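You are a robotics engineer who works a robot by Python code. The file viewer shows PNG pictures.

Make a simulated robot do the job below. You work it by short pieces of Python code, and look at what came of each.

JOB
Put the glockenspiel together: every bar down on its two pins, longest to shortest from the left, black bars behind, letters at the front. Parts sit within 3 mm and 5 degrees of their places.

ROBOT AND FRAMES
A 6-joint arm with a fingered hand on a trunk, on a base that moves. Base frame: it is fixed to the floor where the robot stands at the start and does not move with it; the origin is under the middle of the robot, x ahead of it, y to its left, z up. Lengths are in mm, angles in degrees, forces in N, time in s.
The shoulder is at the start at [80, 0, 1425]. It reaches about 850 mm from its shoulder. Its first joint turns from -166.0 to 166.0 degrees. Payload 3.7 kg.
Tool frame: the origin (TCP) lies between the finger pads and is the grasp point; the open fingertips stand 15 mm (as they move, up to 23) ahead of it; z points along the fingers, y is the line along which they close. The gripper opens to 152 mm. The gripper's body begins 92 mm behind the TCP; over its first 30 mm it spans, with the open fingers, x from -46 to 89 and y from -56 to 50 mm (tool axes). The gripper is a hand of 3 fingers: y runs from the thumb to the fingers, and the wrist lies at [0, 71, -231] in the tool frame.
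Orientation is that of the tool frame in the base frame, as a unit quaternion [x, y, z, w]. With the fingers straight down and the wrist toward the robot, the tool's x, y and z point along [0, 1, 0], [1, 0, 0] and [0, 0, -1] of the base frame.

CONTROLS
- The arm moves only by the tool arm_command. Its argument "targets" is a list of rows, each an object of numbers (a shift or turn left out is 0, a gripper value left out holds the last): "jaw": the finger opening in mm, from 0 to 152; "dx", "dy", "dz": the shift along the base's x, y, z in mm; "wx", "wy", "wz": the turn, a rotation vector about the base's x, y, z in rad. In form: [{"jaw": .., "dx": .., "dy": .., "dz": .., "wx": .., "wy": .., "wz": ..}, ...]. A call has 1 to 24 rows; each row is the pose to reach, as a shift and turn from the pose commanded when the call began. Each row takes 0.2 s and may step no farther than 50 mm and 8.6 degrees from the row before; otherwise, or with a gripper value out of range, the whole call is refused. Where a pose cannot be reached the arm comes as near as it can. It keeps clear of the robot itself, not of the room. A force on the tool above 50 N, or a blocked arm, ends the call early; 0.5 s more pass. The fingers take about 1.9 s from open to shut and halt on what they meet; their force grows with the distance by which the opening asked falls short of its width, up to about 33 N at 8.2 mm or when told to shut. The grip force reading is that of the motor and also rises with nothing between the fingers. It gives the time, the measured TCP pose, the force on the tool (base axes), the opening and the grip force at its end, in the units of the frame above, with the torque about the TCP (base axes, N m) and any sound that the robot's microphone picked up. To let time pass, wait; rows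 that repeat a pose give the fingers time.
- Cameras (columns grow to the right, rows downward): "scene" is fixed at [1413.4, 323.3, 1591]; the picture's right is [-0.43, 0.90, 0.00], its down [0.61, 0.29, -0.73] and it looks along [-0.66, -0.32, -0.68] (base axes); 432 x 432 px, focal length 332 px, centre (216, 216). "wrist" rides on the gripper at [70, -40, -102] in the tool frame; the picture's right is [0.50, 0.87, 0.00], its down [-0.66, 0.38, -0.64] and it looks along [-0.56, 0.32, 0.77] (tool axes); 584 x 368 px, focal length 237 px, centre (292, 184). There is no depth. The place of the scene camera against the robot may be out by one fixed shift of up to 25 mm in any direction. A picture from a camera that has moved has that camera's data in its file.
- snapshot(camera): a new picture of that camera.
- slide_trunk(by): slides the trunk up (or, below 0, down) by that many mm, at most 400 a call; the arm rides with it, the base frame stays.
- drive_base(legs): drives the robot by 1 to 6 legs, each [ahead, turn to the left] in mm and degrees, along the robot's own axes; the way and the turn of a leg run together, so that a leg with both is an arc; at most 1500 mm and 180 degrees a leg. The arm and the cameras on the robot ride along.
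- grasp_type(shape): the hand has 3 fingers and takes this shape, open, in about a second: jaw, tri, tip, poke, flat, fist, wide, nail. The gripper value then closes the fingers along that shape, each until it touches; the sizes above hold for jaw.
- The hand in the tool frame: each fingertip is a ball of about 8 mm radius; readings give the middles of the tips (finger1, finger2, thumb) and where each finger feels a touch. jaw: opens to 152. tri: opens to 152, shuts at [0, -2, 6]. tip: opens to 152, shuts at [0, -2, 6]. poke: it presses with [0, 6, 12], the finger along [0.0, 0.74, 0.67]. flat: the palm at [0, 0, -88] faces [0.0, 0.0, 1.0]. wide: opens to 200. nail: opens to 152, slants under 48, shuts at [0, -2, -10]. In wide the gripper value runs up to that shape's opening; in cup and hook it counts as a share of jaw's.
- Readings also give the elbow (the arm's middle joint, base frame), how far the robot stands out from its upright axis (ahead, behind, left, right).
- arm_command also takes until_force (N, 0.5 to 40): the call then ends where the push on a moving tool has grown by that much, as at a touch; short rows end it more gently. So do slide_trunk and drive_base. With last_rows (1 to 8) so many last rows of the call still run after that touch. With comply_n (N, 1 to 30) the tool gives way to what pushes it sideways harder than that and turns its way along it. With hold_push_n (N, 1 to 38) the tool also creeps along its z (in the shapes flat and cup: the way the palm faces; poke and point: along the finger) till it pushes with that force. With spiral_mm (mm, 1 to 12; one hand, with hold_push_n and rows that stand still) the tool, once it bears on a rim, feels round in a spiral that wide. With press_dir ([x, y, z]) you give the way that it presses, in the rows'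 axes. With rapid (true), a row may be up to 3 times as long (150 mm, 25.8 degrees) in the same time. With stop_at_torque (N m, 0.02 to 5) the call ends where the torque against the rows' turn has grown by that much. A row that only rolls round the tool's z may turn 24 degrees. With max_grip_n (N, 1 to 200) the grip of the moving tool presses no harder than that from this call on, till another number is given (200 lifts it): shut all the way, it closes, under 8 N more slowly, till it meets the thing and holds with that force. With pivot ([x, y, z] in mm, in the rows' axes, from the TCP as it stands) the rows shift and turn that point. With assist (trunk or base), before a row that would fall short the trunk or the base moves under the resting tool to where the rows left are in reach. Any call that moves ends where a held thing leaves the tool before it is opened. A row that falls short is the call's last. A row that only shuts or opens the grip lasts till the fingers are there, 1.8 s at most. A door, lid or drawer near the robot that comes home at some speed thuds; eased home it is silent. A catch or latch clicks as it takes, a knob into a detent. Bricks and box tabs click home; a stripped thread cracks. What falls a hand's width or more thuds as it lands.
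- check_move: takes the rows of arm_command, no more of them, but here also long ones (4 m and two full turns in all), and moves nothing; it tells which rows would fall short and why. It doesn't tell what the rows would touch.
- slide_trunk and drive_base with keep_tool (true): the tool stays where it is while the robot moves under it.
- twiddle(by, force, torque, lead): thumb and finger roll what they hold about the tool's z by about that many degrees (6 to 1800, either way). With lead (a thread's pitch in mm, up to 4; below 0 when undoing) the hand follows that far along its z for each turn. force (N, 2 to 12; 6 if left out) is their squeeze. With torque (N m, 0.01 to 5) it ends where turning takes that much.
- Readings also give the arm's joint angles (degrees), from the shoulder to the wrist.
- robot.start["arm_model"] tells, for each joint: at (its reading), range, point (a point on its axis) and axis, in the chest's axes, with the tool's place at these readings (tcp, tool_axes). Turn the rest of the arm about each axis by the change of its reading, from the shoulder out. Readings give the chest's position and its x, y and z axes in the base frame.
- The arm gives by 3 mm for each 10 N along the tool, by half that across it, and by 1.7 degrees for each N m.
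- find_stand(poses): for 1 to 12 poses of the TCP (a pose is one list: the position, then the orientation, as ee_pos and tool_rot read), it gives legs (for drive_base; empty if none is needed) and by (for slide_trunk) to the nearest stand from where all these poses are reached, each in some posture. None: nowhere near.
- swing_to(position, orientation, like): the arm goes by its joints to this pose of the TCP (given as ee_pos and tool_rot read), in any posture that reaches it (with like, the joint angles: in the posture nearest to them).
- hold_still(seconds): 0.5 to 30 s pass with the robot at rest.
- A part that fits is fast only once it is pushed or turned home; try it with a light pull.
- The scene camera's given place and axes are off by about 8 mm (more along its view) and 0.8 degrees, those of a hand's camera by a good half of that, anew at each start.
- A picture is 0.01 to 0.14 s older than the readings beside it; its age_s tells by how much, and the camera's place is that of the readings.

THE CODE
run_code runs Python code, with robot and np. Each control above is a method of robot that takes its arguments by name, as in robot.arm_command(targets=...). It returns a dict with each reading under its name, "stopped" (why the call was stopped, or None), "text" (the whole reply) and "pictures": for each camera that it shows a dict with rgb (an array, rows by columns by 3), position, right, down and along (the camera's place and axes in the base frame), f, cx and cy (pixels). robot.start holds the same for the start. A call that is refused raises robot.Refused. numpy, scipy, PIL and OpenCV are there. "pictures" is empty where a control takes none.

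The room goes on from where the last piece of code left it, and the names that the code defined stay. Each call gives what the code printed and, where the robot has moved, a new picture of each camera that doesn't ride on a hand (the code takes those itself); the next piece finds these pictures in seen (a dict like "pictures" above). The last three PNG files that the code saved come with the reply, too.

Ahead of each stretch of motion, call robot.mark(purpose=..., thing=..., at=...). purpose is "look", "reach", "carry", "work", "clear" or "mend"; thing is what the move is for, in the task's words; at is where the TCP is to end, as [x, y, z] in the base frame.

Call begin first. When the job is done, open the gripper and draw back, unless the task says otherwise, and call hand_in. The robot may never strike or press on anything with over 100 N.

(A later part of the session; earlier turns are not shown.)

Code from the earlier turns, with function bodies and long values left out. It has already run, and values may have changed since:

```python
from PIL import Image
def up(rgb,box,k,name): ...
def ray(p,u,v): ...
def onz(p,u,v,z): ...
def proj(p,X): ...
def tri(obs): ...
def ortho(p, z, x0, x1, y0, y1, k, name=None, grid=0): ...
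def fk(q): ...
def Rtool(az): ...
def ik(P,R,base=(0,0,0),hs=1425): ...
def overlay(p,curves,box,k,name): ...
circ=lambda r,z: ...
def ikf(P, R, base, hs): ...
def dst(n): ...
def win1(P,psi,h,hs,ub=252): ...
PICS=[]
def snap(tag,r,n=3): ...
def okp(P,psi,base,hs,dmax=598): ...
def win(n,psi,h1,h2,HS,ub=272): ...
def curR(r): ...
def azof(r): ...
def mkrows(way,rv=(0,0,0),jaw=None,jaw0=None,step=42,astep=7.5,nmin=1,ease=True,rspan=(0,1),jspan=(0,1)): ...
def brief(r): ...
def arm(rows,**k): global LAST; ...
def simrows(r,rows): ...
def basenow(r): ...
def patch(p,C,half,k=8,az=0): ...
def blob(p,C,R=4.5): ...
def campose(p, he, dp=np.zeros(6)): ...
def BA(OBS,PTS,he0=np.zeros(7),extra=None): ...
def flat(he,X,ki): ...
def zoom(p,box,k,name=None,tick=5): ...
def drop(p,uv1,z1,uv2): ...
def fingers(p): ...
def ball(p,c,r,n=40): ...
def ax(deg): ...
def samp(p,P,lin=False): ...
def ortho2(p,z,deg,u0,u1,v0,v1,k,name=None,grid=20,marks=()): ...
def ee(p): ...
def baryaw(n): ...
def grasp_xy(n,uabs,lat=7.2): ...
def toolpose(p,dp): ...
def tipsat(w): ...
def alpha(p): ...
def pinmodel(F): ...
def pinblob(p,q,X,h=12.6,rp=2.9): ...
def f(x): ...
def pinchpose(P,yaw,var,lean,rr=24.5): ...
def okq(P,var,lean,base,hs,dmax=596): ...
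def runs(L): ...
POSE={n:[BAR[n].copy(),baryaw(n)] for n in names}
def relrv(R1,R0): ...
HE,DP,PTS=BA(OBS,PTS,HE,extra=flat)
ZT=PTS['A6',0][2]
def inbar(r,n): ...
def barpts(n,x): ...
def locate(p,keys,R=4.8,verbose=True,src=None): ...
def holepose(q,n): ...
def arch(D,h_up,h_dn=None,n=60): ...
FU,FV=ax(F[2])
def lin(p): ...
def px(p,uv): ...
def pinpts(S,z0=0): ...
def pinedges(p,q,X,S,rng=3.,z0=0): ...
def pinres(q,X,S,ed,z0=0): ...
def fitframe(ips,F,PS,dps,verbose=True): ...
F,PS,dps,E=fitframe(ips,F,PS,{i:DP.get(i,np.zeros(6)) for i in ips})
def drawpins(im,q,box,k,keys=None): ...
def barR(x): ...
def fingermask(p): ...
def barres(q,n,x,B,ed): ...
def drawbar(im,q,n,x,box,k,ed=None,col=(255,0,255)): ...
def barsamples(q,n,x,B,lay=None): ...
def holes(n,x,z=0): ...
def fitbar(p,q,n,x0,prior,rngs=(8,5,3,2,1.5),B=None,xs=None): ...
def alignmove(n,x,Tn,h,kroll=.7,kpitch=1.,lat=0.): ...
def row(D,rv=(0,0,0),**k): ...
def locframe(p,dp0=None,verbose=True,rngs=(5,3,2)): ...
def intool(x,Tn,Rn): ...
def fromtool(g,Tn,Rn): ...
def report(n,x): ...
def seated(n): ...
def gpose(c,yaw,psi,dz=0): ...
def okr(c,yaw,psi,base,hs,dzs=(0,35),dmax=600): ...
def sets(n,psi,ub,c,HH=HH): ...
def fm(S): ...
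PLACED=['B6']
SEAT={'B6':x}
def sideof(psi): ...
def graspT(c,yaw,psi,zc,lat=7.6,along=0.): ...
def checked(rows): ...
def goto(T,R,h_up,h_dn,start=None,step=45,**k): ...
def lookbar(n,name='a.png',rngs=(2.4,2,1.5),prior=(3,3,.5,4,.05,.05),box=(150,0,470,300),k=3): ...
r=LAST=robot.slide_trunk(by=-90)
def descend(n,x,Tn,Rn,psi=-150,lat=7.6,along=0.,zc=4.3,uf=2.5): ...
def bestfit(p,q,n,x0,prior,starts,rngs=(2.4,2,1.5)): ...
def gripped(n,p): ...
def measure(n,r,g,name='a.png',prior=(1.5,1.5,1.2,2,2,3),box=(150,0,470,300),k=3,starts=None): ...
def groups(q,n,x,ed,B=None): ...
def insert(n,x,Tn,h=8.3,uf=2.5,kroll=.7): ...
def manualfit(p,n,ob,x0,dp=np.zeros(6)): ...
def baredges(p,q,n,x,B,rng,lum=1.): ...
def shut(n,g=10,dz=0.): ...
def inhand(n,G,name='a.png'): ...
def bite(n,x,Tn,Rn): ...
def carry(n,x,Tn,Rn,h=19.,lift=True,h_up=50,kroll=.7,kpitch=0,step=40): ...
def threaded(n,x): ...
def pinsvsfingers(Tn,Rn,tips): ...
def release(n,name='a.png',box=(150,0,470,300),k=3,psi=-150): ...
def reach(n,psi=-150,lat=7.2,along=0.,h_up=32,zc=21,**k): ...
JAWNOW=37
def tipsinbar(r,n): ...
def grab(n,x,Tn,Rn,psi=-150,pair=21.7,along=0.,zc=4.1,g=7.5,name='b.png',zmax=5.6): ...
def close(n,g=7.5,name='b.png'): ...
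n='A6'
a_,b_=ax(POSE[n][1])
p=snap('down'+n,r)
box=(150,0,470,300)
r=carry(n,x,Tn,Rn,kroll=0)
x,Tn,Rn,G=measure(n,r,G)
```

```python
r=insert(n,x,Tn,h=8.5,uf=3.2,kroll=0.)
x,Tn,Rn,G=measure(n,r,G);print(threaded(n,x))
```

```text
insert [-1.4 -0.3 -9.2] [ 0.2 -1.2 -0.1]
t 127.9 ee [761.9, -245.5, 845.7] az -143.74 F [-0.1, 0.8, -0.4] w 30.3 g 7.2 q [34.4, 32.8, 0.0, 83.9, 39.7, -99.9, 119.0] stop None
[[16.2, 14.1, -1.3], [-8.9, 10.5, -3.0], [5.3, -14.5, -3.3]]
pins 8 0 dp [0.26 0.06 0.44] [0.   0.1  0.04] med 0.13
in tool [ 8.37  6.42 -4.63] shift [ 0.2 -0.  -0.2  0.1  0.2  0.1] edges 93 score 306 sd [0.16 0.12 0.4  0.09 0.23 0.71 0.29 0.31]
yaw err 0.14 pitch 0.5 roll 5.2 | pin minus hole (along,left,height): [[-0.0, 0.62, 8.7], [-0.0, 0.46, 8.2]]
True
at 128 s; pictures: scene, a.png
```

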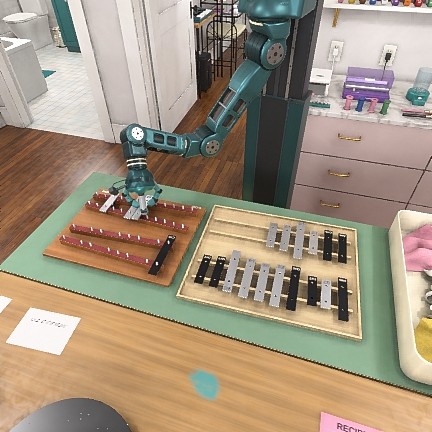

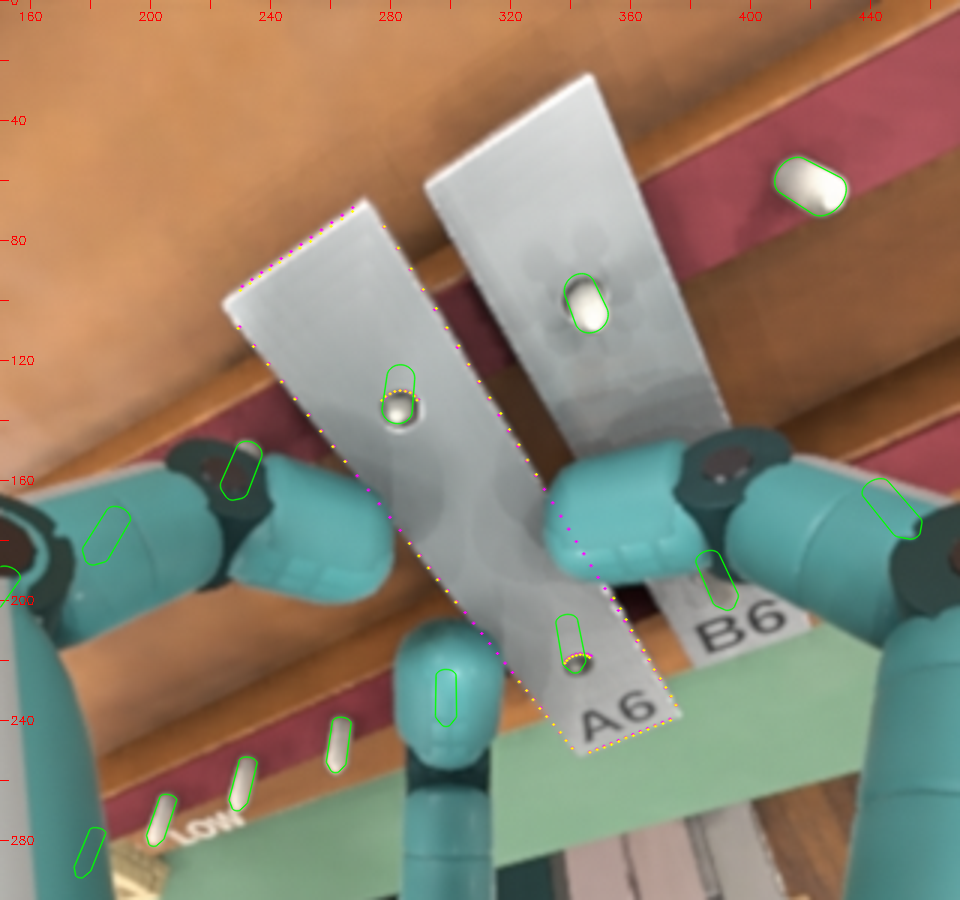

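```python
xs=release('A6',name='b.png')
JAW=43.
def nbedge(n,x,side=1):
    "lateral distance (toward side, +1 left) from the centre line of n to the nearest neighbour's edge, at along -24, 0, +24"
    a_,b_=ax(x[3]);out=np.full(3,60.);who=None
    for m in POSE:
        if m==n or m in PLACED: continue
        d=POSE[m][0]-x[:3]
        if abs(d@a_)<70 and 0<side*(d@b_)<70:
            e=np.array([side*(d@b_+(al-d@a_)*np.tan(np.radians(((POSE[m][1]-x[3])+90)%180-90)))-12.5 for al in(-24,0,24)])
            if e.min()<out.min(): who=m
            out=np.minimum(out,e)
    return out,who
def refit(m,p,prior=(2,2,.3,2,.05,.05)):
    q=campose(p,HE);x0=np.r_[POSE[m][0][:2],ZT,POSE[m][1],0,0]
    sc,x,ed,sd=bestfit(p,q,m,x0,prior,[(0,db,0,0) for db in(0,-1.5,1.5)]);print(' neighbour',m,(x-x0).round(1),'score',round(sc),'sd',sd[:4].round(2));return sc,x
def reach(n,psi=-150,lat=8.2,along=0.,h_up=32,zc=19,jaw=None,**k):
    jaw=jaw or JAW
    T,R=graspT(POSE[n][0],POSE[n][1],psi,ZT+zc,lat,along)
    robot.mark(purpose='reach',thing='bar '+n,at=(T-[0,0,zc-4]).round().tolist())
    rows=mkrows(arch(T-np.array(LAST['ee_pos']),h_up,10),relrv(R,curR(LAST)),step=45,rspan=(.12,.9))
    if JAWNOW!=jaw:
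        for w_ in rows[3:]: w_['jaw']=jaw
        globals()['JAWNOW']=jaw
    arm(checked(rows),max_grip_n=200);print(LAST['fingertips']);return lookbar(n,**k)
n='D7';x,Tn,Rn=reach(n);print(nbedge(n,x));refit('C7',PICS[-1])
```

```text
t 129.3 ee [761.5, -248.3, 847.1] az -143.74 F [-0.1, -0.1, -0.7] w 37.3 g 0.2 q [34.6, 33.1, 0.0, 83.5, 39.8, -100.0, 118.8] stop None
37.60037313302959 [[23.7, 13.0, -9.5], [-23.9, 14.2, -10.1], [0.0, -27.4, -9.1]] None
pins 6 0 dp [0.34 0.08 0.82] [0.05 0.03 0.01] med 0.13
SEATED? A6 score 309 yaw err 0.06 pitch 0.3 roll 1.0 | pin minus hole (along,left,height): [[0.61, 0.21, -0.2], [0.62, 0.14, -0.6]]
t 132.3 ee [677.5, 184.5, 832.8] az -140.41 F [0.4, 0.3, -0.4] w 41.4 g 0.0 q [-29.8, 10.5, 0.0, 118.3, 8.3, -89.4, 169.6] stop None
[[26.1, 14.7, -9.3], [-26.6, 15.0, -10.7], [-0.5, -29.6, -10.4]]
D7 seen minus map [-0.28 -0.06 -0.98  0.07 -0.01  0.  ] edges 103 score 328 med 0.42
(array([31.39378961, 30.75421956, 30.11464951]), 'C7')
 neighbour C7 [ 0.3 -0.1 -0.   0.1  0.  -0. ] score 211 sd [0.13 0.14 0.24 0.08]
at 132 s; pictures: scene, b.png, a.png
```

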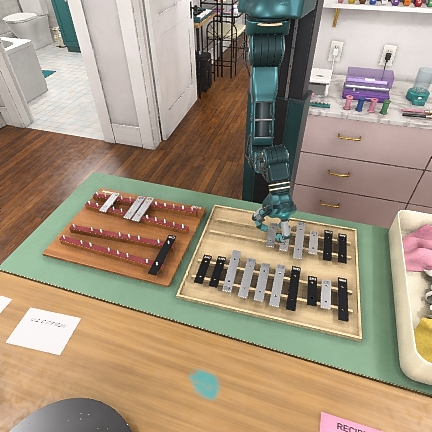

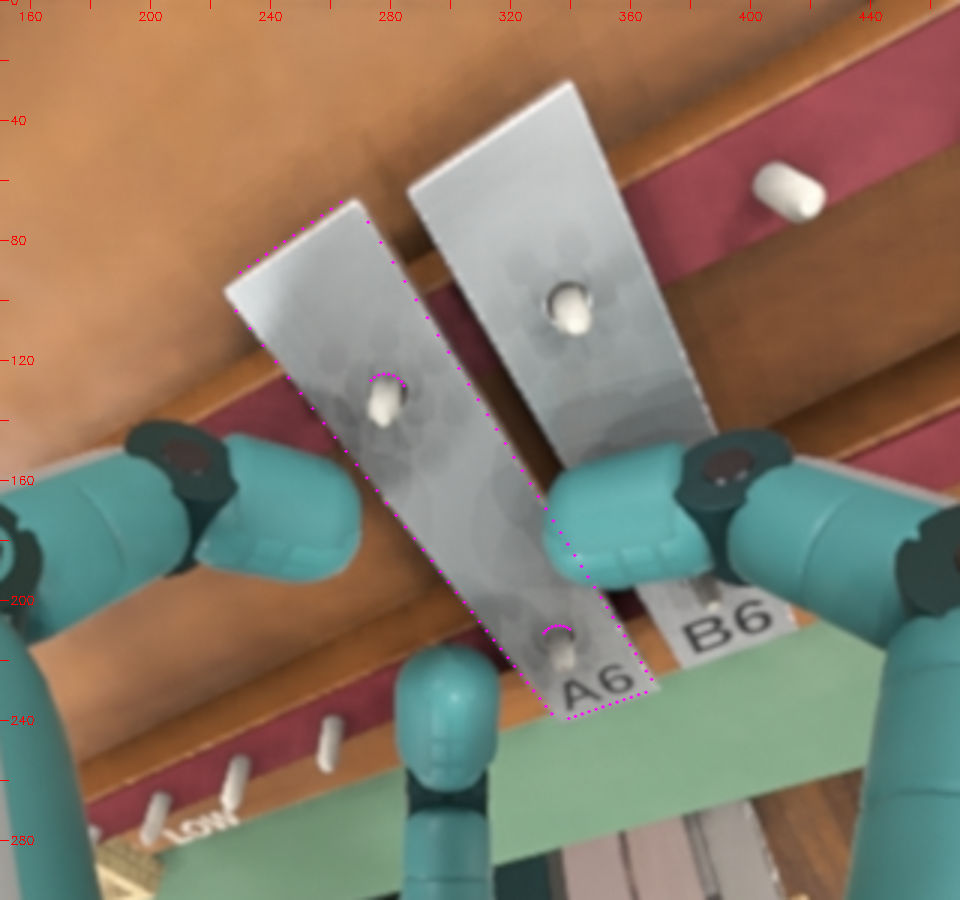

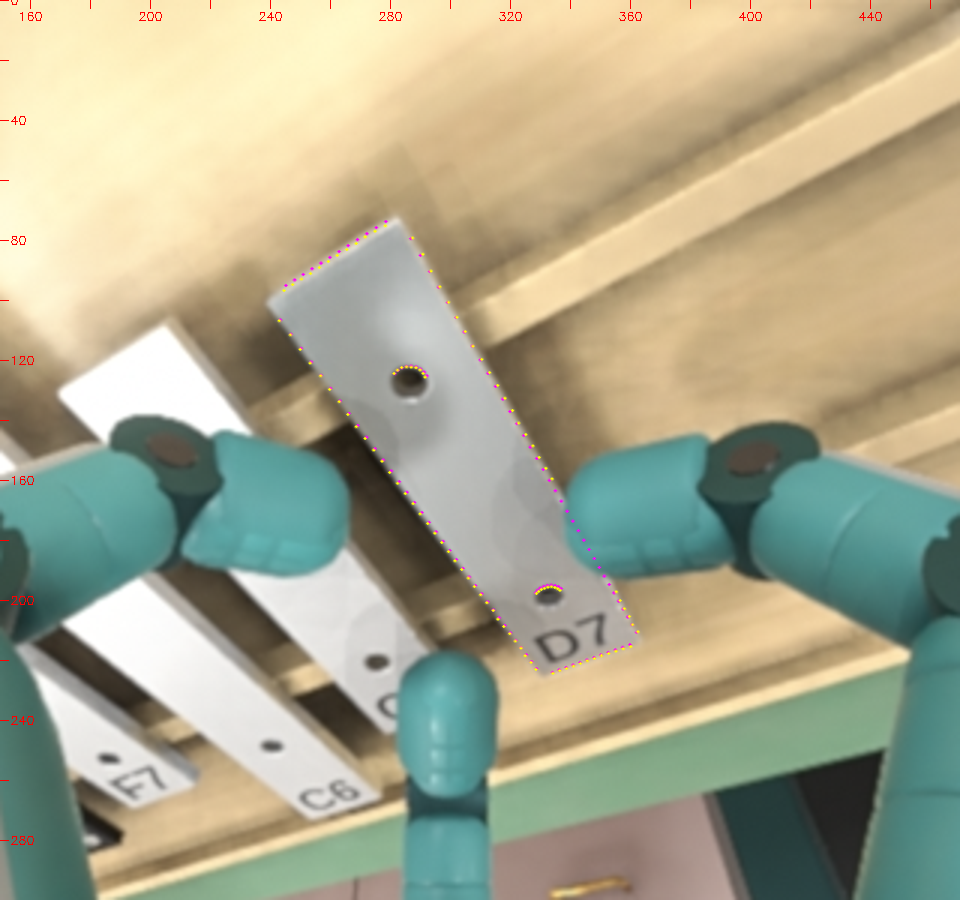

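```python
def down(n,x,Tn,Rn,psi=-150,along=0.,zc=4.1,p1=None,p2=None,uf=3):
    x=x.copy();x[2]=ZT+.5*(x[2]-ZT);tp=np.array(LAST['fingertips']);rr=np.hypot(tp[:,0],tp[:,1]);s=sideof(psi)
    ip=[1,2] if psi in(-150,30) else [0,1];half=rr[ip].mean()/2;isg=[i for i in range(3) if i not in ip][0]
    edge=nbedge(n,x,s)[0][[0,2]].min()
    if p1 is None: p1=min((21.+edge-5.2)/2,23.3)
    if p2 is None: p2=min(21.,edge-9.6)
    print('edge',edge.round(1),'pair',round(p1,1),round(p2,1),'single',round(p1-half-rr[isg],1))
    T1,R=graspT(x[:3],x[3],psi,x[2]+7.,p1-half,along);T2,_=graspT(x[:3],x[3],psi,x[2]+zc,p2-half,along)
    rv=relrv(R,Rn);POSE[n]=[np.r_[x[:2],ZT],x[3]];D1=T1-Tn;D2=T2-Tn
    zs=np.linspace(0,1,int(np.ceil(abs(D1[2])/4.5))+1)[1:]
    rows=[row(D1*[min(1,f_*2),min(1,f_*2),f_],rv*min(1,f_*2)) for f_ in zs]+[row(D1+(D2-D1)*[.4,.4,.6],rv),row(D2,rv)]
    r=arm(checked(rows),until_force=uf);print('descend',D2.round(1),np.degrees(rv).round(1));inbar(r,n);return r,x
def grab(n,x,Tn,Rn,psi=-150,g=7.5,name='b.png',zmax=5.5,**k):
    r,x=down(n,x,Tn,Rn,psi,**k);tb=tipsinbar(r,n)
    if tb[:,2].mean()>zmax+(x[2]-ZT) or r['stopped']: raise RuntimeError('nails not down: %s'%tb.round(1))
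    return close(n,g,name)
x,Tn,Rn,G=grab(n,x,Tn,Rn)
```

```text
edge 30.1 pair 23.0 20.5 single -22.0
t 133.6 ee [679.4, 180.4, 818.1] az -139.44 F [0.7, 0.1, -0.3] w 41.4 g 0.1 q [-28.8, 9.2, 0.0, 116.2, 9.6, -86.3, 167.5] stop None
descend [  0.9  -3.7 -15.1] [0.1 0.3 0.6]
tips [[1.1, -24.7, 3.2], [-25.7, 20.6, 4.4], [25.9, 20.6, 4.2]] touch []
t 134.9 ee [679.3, 180.6, 818.4] az -139.29 F [-0.3, 0.7, 2.1] w 31.7 g 7.4 q [-28.8, 9.2, 0.0, 116.2, 9.5, -86.4, 167.5] stop None
tips [[0.2, -21.3, 3.8], [-16.9, 16.4, 5.2], [20.6, 17.1, 5.5]] touch [[-1.9, -15.2, -1.0], [-15.1, 9.0, -3.0], [18.8, 10.1, -2.9]]
gripped: moved by [ 0.2 -3.5 -0.1  3.5 -0.   2. ] score 276 in tool [ 7.5  5.6 -5.9]
touch in bar axes [[-2.1, -11.3, -0.7], [-13.8, 13.6, -3.5], [20.1, 12.7, -3.4]]
at 135 s; pictures: scene, b.png
```

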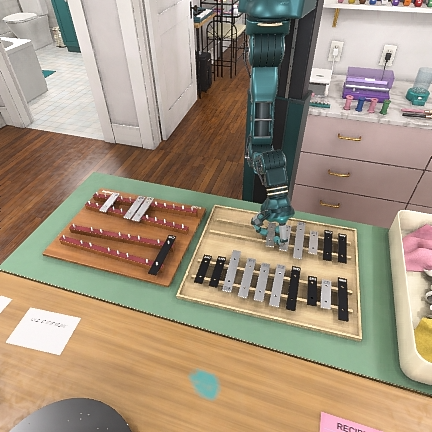

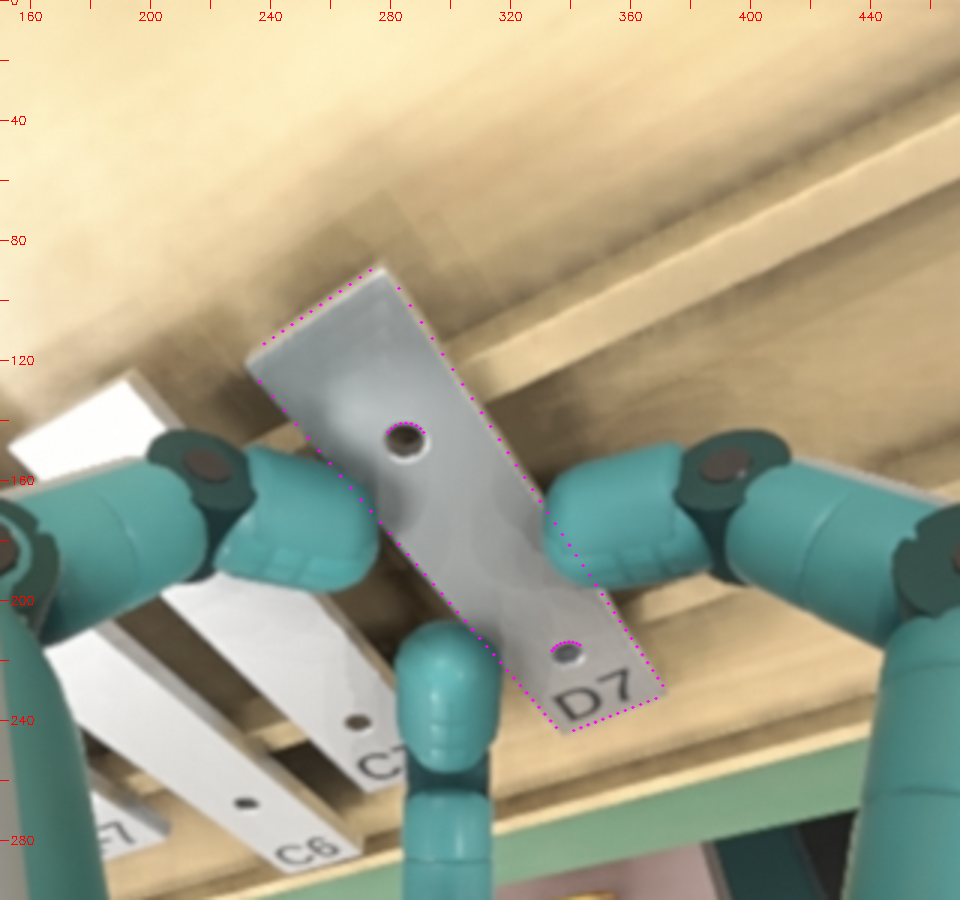

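```python
r=carry(n,x,Tn,Rn,kroll=0)
x,Tn,Rn,G=measure(n,r,G);bite(n,x,Tn,Rn)
```

```text
t 139.0 ee [775.3, -342.1, 855.9] az -144.92 F [0.1, 0.0, -0.5] w 29.5 g 7.5 q [41.3, 47.8, 0.0, 56.9, 39.6, -94.6, 107.2] stop None
[[23.2, 12.5, -10.0], [-15.6, 8.7, -12.8], [-0.7, -20.8, -11.7]] [[17.3, 13.3, -1.0], [-8.9, 10.2, -3.6], [5.2, -15.3, -3.7]]
pins 8 0 dp [ 0.79 -0.02  0.71] [-0.08 -0.02 -0.04] med 0.13
in tool [ 9.32  5.4  -5.11] shift [ 1.2 -1.4 -0.8 -1.3  2.2  4.5] edges 91 score 284 sd [0.18 0.1  0.36 0.09 0.25 0.77 0.41 0.26]
yaw err -1.26 pitch 2.2 roll 6.8 | pin minus hole (along,left,height): [[-1.26, 1.44, 19.9], [-1.2, 2.72, 17.7]]
touch in bar axes [[-3.0, -11.2, -2.9], [-12.8, 13.4, -3.7], [16.3, 13.3, -2.3]]
at 139 s; pictures: scene, a.png
```

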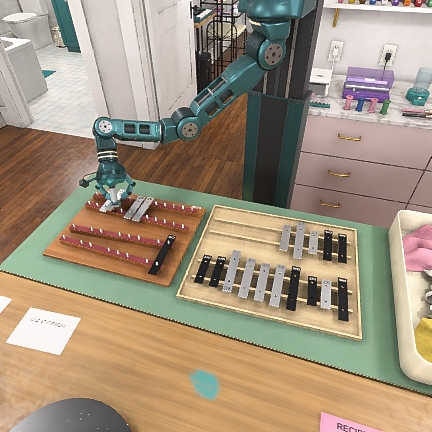

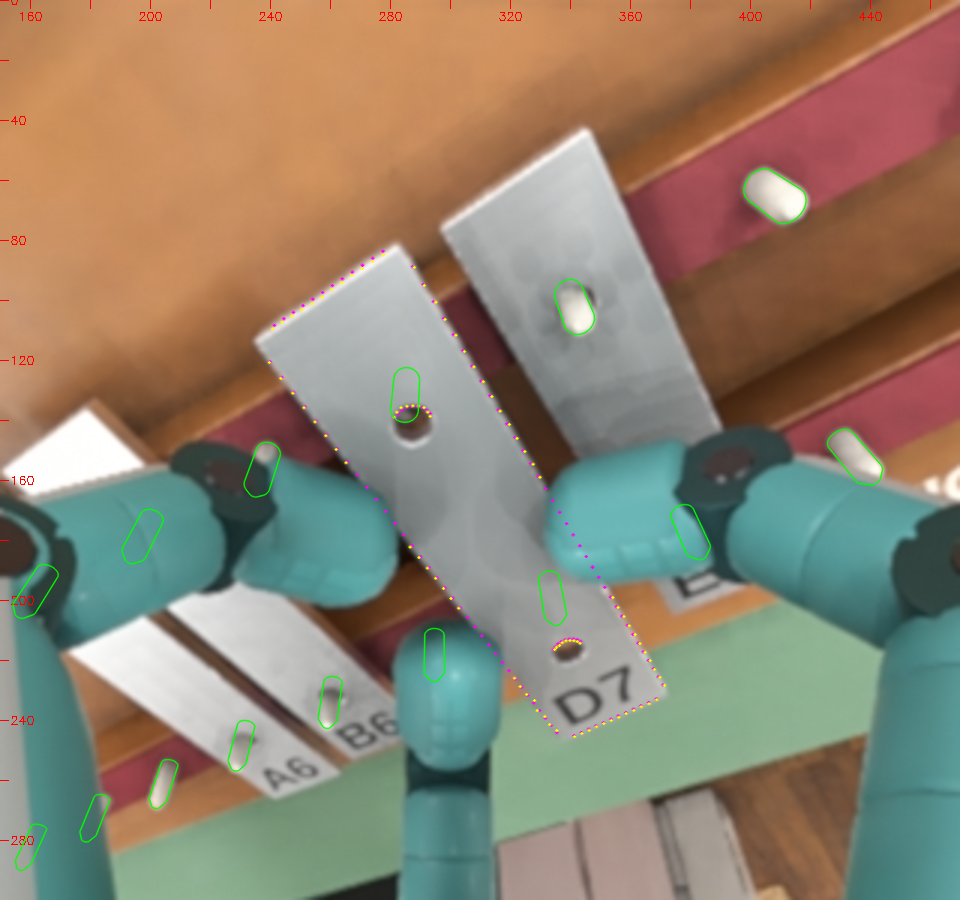

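```python
def place(n,x,Tn,G,h=8.5,kroll=0.,psi=-150):
    r=insert(n,x,Tn,h=h,uf=3.2,kroll=kroll)
    x,Tn,Rn,G=measure(n,r,G);ok=threaded(n,x);print('threaded',ok)
    if ok: release(n,name='b.png',psi=psi)
    return x,Tn,Rn,G
x,Tn,Rn,G=place(n,x,Tn,G)
```

```text
insert [ -1.7   2.  -10.3] [ 0.3 -2.2  1.3]
t 140.3 ee [774.7, -339.3, 844.2] az -143.63 F [-0.4, 0.4, 0.6] w 29.5 g 7.7 q [42.0, 46.3, 0.0, 57.2, 41.5, -93.9, 104.6] stop None
[[16.3, 14.2, -0.7], [-8.8, 9.8, -4.1], [4.5, -14.9, -3.9]]
pins 7 0 dp [ 0.01 -0.84  0.89] [ 0.02 -0.02 -0.02] med 0.11
in tool [ 9.32  5.29 -5.6 ] shift [ 0.1  0.1  0.5 -0.   0.1  0.9] edges 90 score 289 sd [0.22 0.13 0.46 0.1  0.26 0.83 0.15 0.34]
yaw err 0.04 pitch 0.4 roll 7.9 | pin minus hole (along,left,height): [[-0.4, -0.18, 8.4], [-0.4, -0.22, 8.0]]
threaded True
t 141.7 ee [773.9, -343.0, 845.4] az -143.63 F [0.4, -0.7, 1.8] w 41.5 g 0.0 q [42.1, 46.7, 0.0, 56.5, 41.5, -93.9, 104.4] stop None
41.0 [[24.0, 14.3, -10.4], [-25.7, 14.7, -9.6], [0.8, -29.2, -9.7]] [None, [-34.7, 16.2, -5.3], None]
pins 6 0 dp [-0.37  0.36  0.78] [-0.07 -0.    0.02] med 0.13
SEATED? D7 score 330 yaw err -0.05 pitch 0.4 roll 1.3 | pin minus hole (along,left,height): [[0.46, -0.01, -0.4], [0.46, 0.04, -0.8]]
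at 142 s; pictures: scene, a.png, b.png
```

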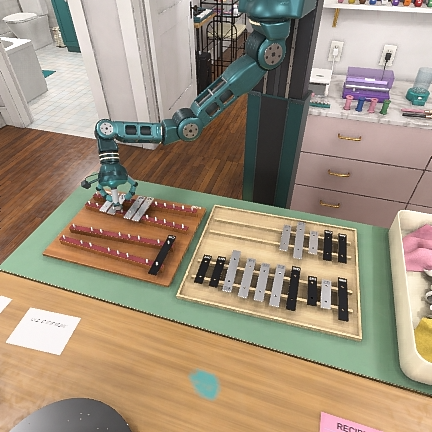

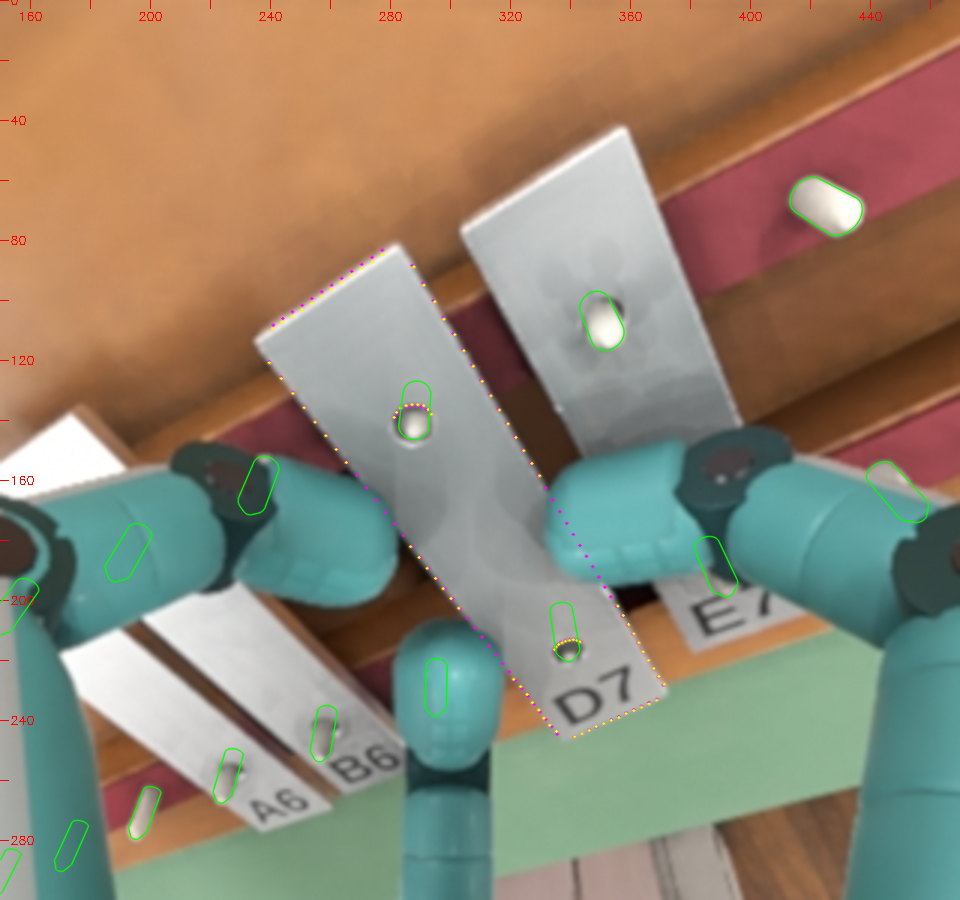

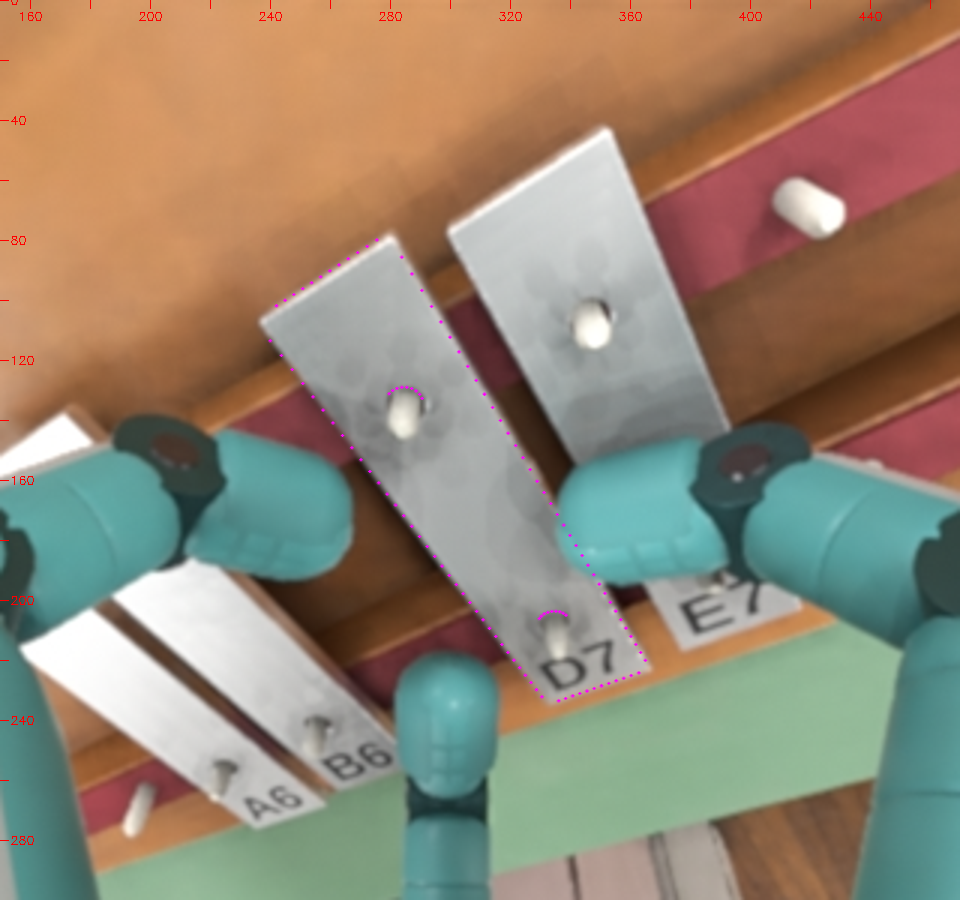

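```python
def release(n,name='a.png',box=(150,0,470,300),k=3,psi=-150):
    robot.mark(purpose='clear',thing='bar '+n,at=(np.array(LAST['ee_pos'])+[0,0,25]).round().tolist())
    rs=np.hypot(*np.array(LAST['fingertips'])[0 if psi in(-150,30) else (2 if psi in(-90,90) else 1),:2]);jaw=float(np.clip(2*(rs-7.5)-1,37,41))
    d=-FV*sideof(psi)*1.2+[0,0,.8]
    r=arm([row(d*.4,jaw=jaw),row(d,jaw=jaw),row(d,jaw=jaw)],max_grip_n=200);print(jaw,r['fingertips'],r.get('touch'))
    p=snap('rel'+n,r);dp=locframe(p);p['dp']=dp;q=campose(p,HE,dp)
    sc,x,ed,sd=bestfit(p,q,n,seated(n),(1,1,3,1.5,3,5),[(0,0,0,0),(0,0,2,0),(0,0,4,0)],(3,2,1.5));print('SEATED?',n,'score',round(sc),end=' ');report(n,x)
    if name: Image.fromarray(drawbar(zoom(p,box,k,None,20),q,n,seated(n),box,k)).save(name)
    SEAT[n]=x;PLACED.append(n);globals()['JAWNOW']=jaw;return x
B,hs=basenow(LAST);print(B,hs)
for m in ['F6','G6','E6','D#6','C7','C6','C#7','D#7','F#7']:
    print(m,[(lambda o:(round(o[1]),None if o[0] is None else o[0].round().astype(int).tolist()))(ikf(*graspT(c_,y_,-150,z_),B,hs)) for c_,y_,z_ in((POSE[m][0],POSE[m][1],ZT+4),(seated(m)[:3],F[2],seated(m)[2]+12))])
n='F6';x,Tn,Rn=reach(n,jaw=41.);print(nbedge(n,x),nbedge(n,x,-1));refit('G6',PICS[-1]);refit('D6',PICS[-1])
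```

```text
(253.0, 1.2, np.float64(-3.330796323096728)) 1256.2
F6 [(538, [-18, 37, 0, 69, 16, -70, 155]), (463, [28, 27, 0, 95, 38, -102, 125])]
G6 [(547, [-23, 39, 0, 66, 13, -67, 160]), (483, [32, 30, 0, 89, 39, -102, 121])]
E6 [(555, [-28, 42, 0, 62, 10, -64, 165]), (445, [25, 24, 0, 100, 37, -102, 129])]
D#6 [(565, [-33, 44, 0, 57, 7, -61, 169]), (571, [13, 48, 0, 54, 32, -78, 125])]
C7 [(398, [-36, 12, 0, 113, 4, -85, 175]), (549, [39, 43, 0, 65, 40, -98, 108])]
C6 [(413, [-43, 15, 0, 109, 0, -83, 180]), (414, [17, 19, 0, 108, 34, -101, 136])]
C#7 [(540, [-8, 38, 0, 68, 23, -74, 144]), (670, None)]
D#7 [(546, [-4, 39, 0, 66, 25, -74, 140]), (691, None)]
F#7 [(581, [-37, 49, 0, 47, 6, -56, 171]), (734, None)]
t 145.1 ee [867.3, 169.7, 834.5] az -141.08 F [-0.3, -0.5, -0.6] w 41.5 g 0.1 q [-18.8, 38.0, 0.0, 71.6, 15.3, -72.6, 156.7] stop None
[[24.0, 14.3, -10.4], [-25.7, 14.7, -9.6], [0.8, -29.2, -9.7]]
F6 seen minus map [-0.03 -0.72  0.46  0.39  0.01 -0.  ] edges 107 score 344 med 0.34
(array([31.48444525, 31.33064324, 31.17684123]), 'G6') (array([34.18348628, 33.57644274, 32.9693992 ]), 'D6')
 neighbour G6 [-0.1 -0.9  1.3  0.3  0.  -0. ] score 210 sd [0.13 0.18 0.29 0.08]
 neighbour D6 [-0.4 -1.   0.2  0.1  0.   0. ] score 259 sd [0.08 0.06 0.19 0.06]
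at 145 s; pictures: scene, a.png
```

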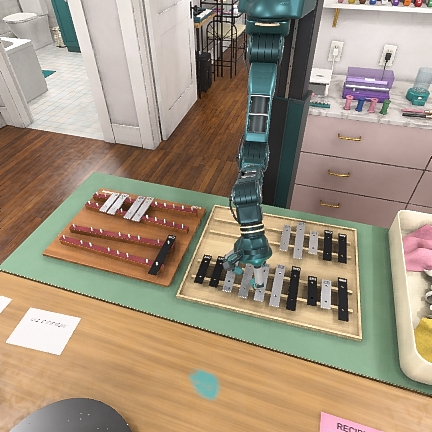

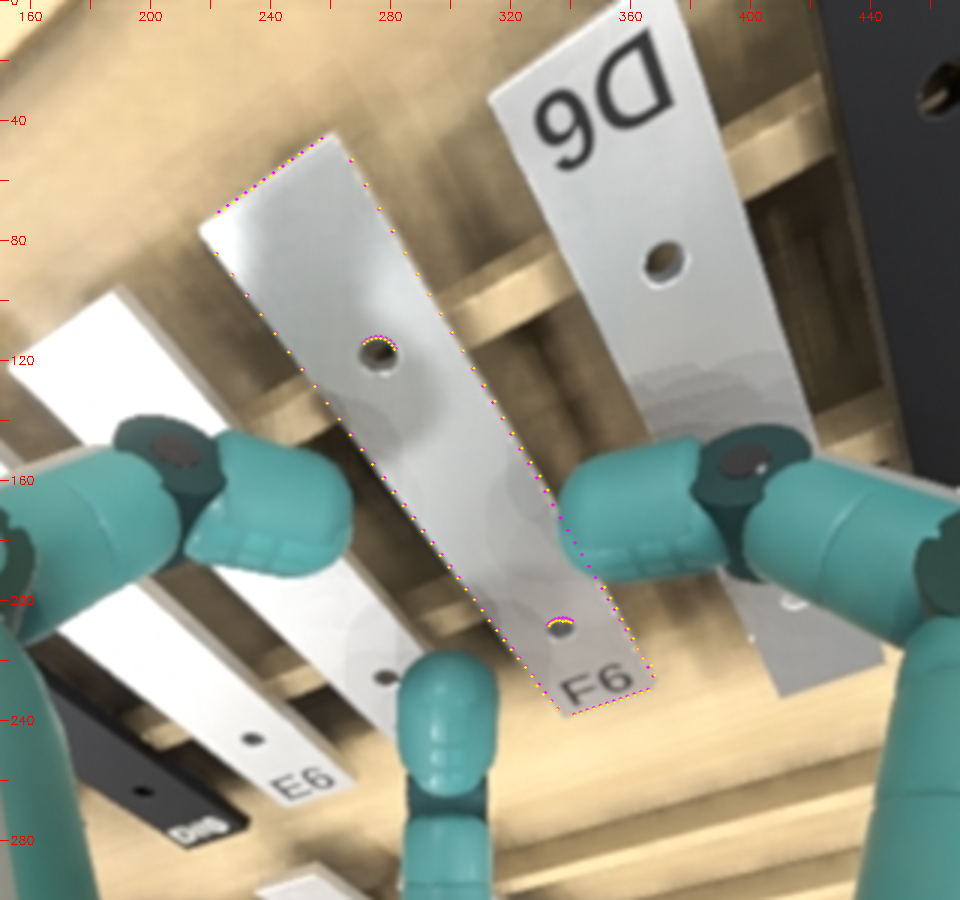

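```python
def updnb(m,p):
    sc,xx=refit(m,p)
    if sc>120: POSE[m]=[np.r_[xx[:2],ZT],xx[3]]
updnb('G6',PICS[-1]);updnb('D6',PICS[-1])
x,Tn,Rn,G=grab(n,x,Tn,Rn)
```

```text
neighbour G6 [-0.1 -0.9  1.3  0.3  0.  -0. ] score 210 sd [0.13 0.18 0.29 0.08]
 neighbour D6 [-0.4 -1.   0.2  0.1  0.   0. ] score 259 sd [0.08 0.06 0.19 0.06]
edge 30.4 pair 23.1 20.8 single -19.6
t 146.4 ee [864.4, 169.4, 818.4] az -140.16 F [0.6, 0.8, -0.6] w 41.6 g 0.0 q [-18.5, 37.2, 0.0, 69.7, 16.6, -70.4, 155.0] stop None
descend [ -0.9  -1.7 -15.5] [0.4 0.3 0.8]
tips [[-2.3, -20.2, 4.4], [-27.6, 22.5, 3.8], [23.7, 21.7, 3.8]] touch []
t 147.7 ee [866.4, 170.6, 818.5] az -140.16 F [-0.7, 0.4, 3.3] w 31.3 g 7.5 q [-18.6, 37.2, 0.0, 69.8, 16.5, -70.4, 155.0] stop None
tips [[0.5, -17.8, 5.1], [-17.0, 19.0, 4.0], [20.6, 19.7, 5.5]] touch [[-2.7, -12.7, -2.6], [-15.8, 12.1, -2.9], [17.8, 13.1, -2.5]]
gripped: moved by [ 1.4 -0.3  0.   2.1 -0.1  2.4] score 317 in tool [ 8.8  3.5 -5.7]
touch in bar axes [[-4.8, -11.8, -2.0], [-16.9, 13.4, -3.3], [16.7, 13.2, -2.9]]
at 148 s; pictures: scene, b.png
```

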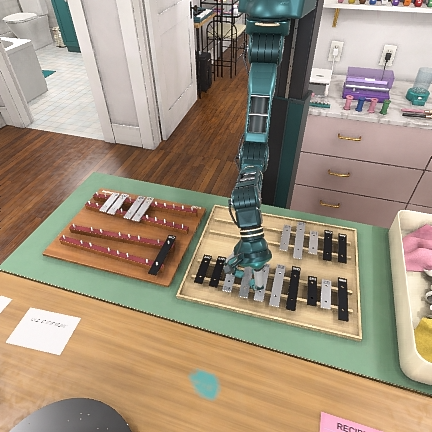

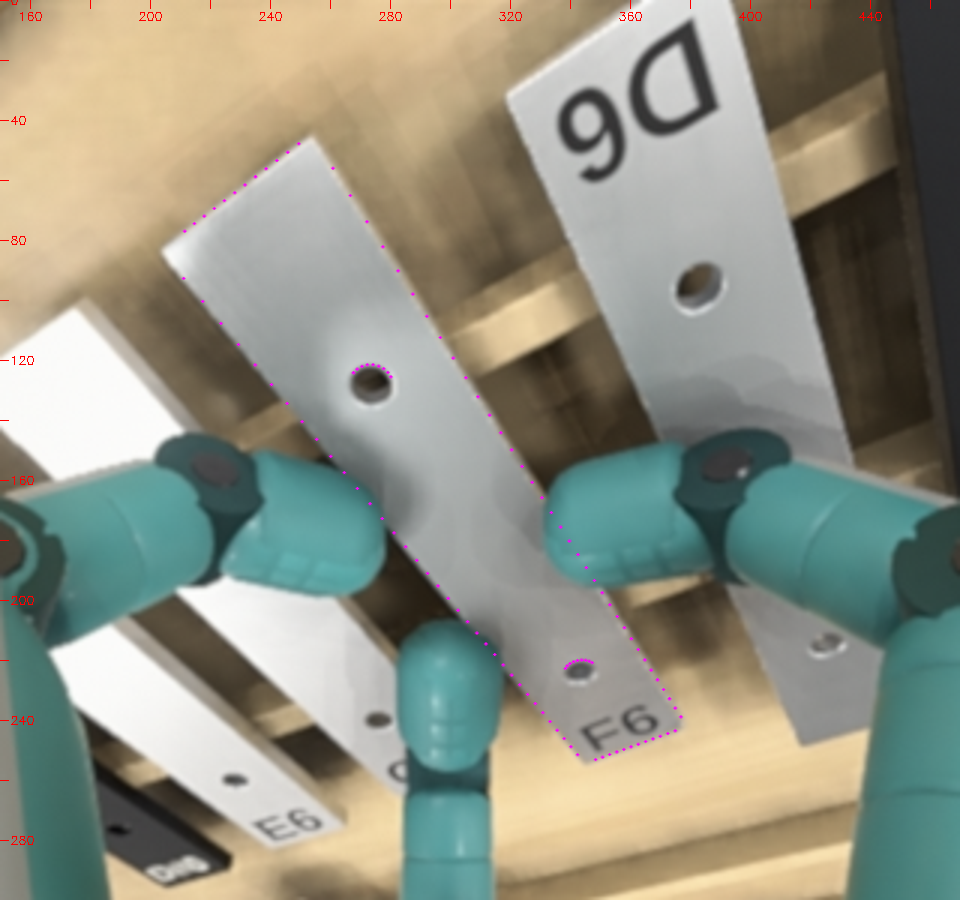

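```python
def settle(x,psi=-150):
    a_,b_=ax(x[3]);y=x.copy();y[:3]+=-1.2*b_*sideof(psi)+[0,0,-.6]+.7*a_;return y
r=carry(n,settle(x),Tn,Rn,kroll=0)
x,Tn,Rn,G=measure(n,r,G);bite(n,x,Tn,Rn)
```

```text
t 151.0 ee [748.6, -182.2, 856.3] az -143.75 F [0.0, 0.6, -1.0] w 30.0 g 7.9 q [28.2, 26.9, 0.0, 97.6, 38.0, -103.6, 128.6] stop None
[[22.4, 12.8, -9.0], [-17.5, 10.7, -10.8], [0.4, -20.9, -11.9]] [[16.5, 15.8, -2.2], [-9.3, 10.3, -2.5], [4.9, -14.8, -3.9]]
pins 5 0 dp [0.26 0.56 0.87] [ 0.03 -0.03  0.01] med 0.16
in tool [ 9.96  3.71 -5.3 ] shift [ 0.5 -1.  -0.4 -0.4  2.7  2.4] edges 96 score 290 sd [0.08 0.08 0.26 0.07 0.17 0.72 0.4  0.28]
yaw err -0.2 pitch 2.7 roll 5.1 | pin minus hole (along,left,height): [[0.4, -0.65, 21.8], [0.49, -0.39, 18.2]]
touch in bar axes [[-7.4, -11.8, -2.5], [-14.8, 13.4, -4.6], [13.9, 13.2, -1.9]]
at 151 s; pictures: scene, a.png
```

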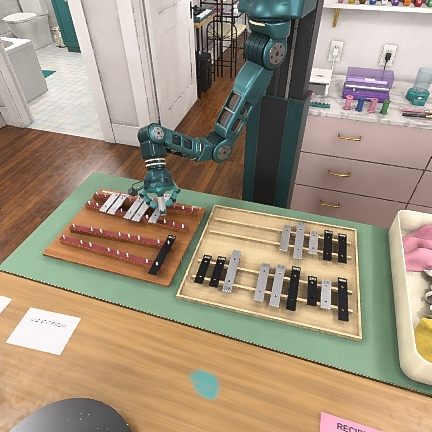

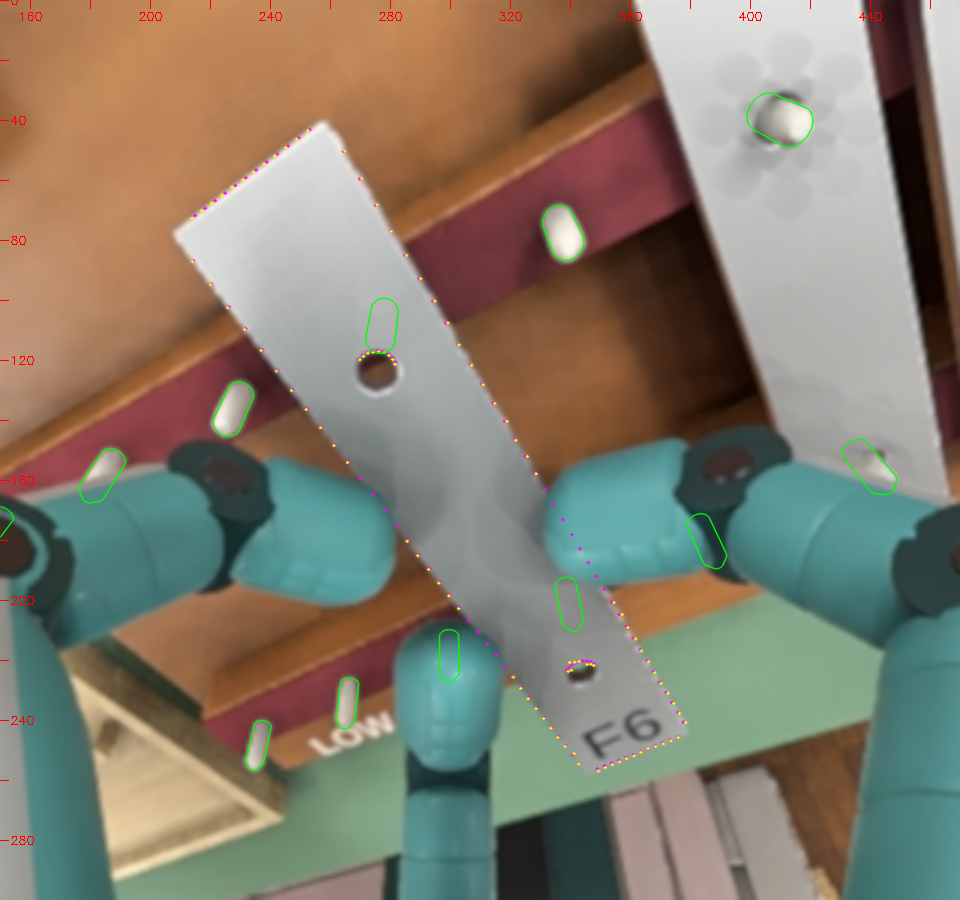

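```python
x,Tn,Rn,G=place(n,x,Tn,G)
```

```text
insert [  0.5  -0.4 -11.5] [ 0.4 -2.6  0.2]
t 152.4 ee [748.7, -182.2, 845.7] az -143.72 F [0.7, -0.3, -0.6] w 29.9 g 7.8 q [29.2, 24.6, 0.0, 98.0, 39.5, -100.4, 126.1] stop None
[[16.5, 15.5, -1.6], [-7.9, 10.5, -4.8], [6.0, -14.9, -4.2]]
pins 5 0 dp [-0.09  0.47 -0.07] [-0.02 -0.02 -0.03] med 0.13
in tool [ 9.79  3.53 -5.3 ] shift [0.  0.2 0.  0.1 0.6 1.7] edges 97 score 305 sd [0.07 0.09 0.29 0.08 0.2  0.76 0.29 0.23]
yaw err -0.12 pitch 0.5 roll 6.7 | pin minus hole (along,left,height): [[0.58, -0.04, 7.9], [0.59, 0.12, 7.2]]
threaded True
t 153.6 ee [749.4, -181.1, 846.5] az -143.72 F [-0.4, -0.1, 0.2] w 36.6 g 0.1 q [29.2, 24.7, 0.0, 98.1, 39.5, -100.5, 126.2] stop None
37.0 [[22.7, 13.4, -10.0], [-23.3, 12.7, -10.4], [0.4, -27.2, -10.9]] None
pins 5 0 dp [-0.16 -0.05  0.27] [-0.02 -0.03 -0.01] med 0.14
SEATED? F6 score 273 yaw err 0.08 pitch 0.1 roll -1.4 | pin minus hole (along,left,height): [[0.46, -0.16, -0.1], [0.46, -0.26, -0.2]]
at 154 s; pictures: scene, a.png, b.png
```

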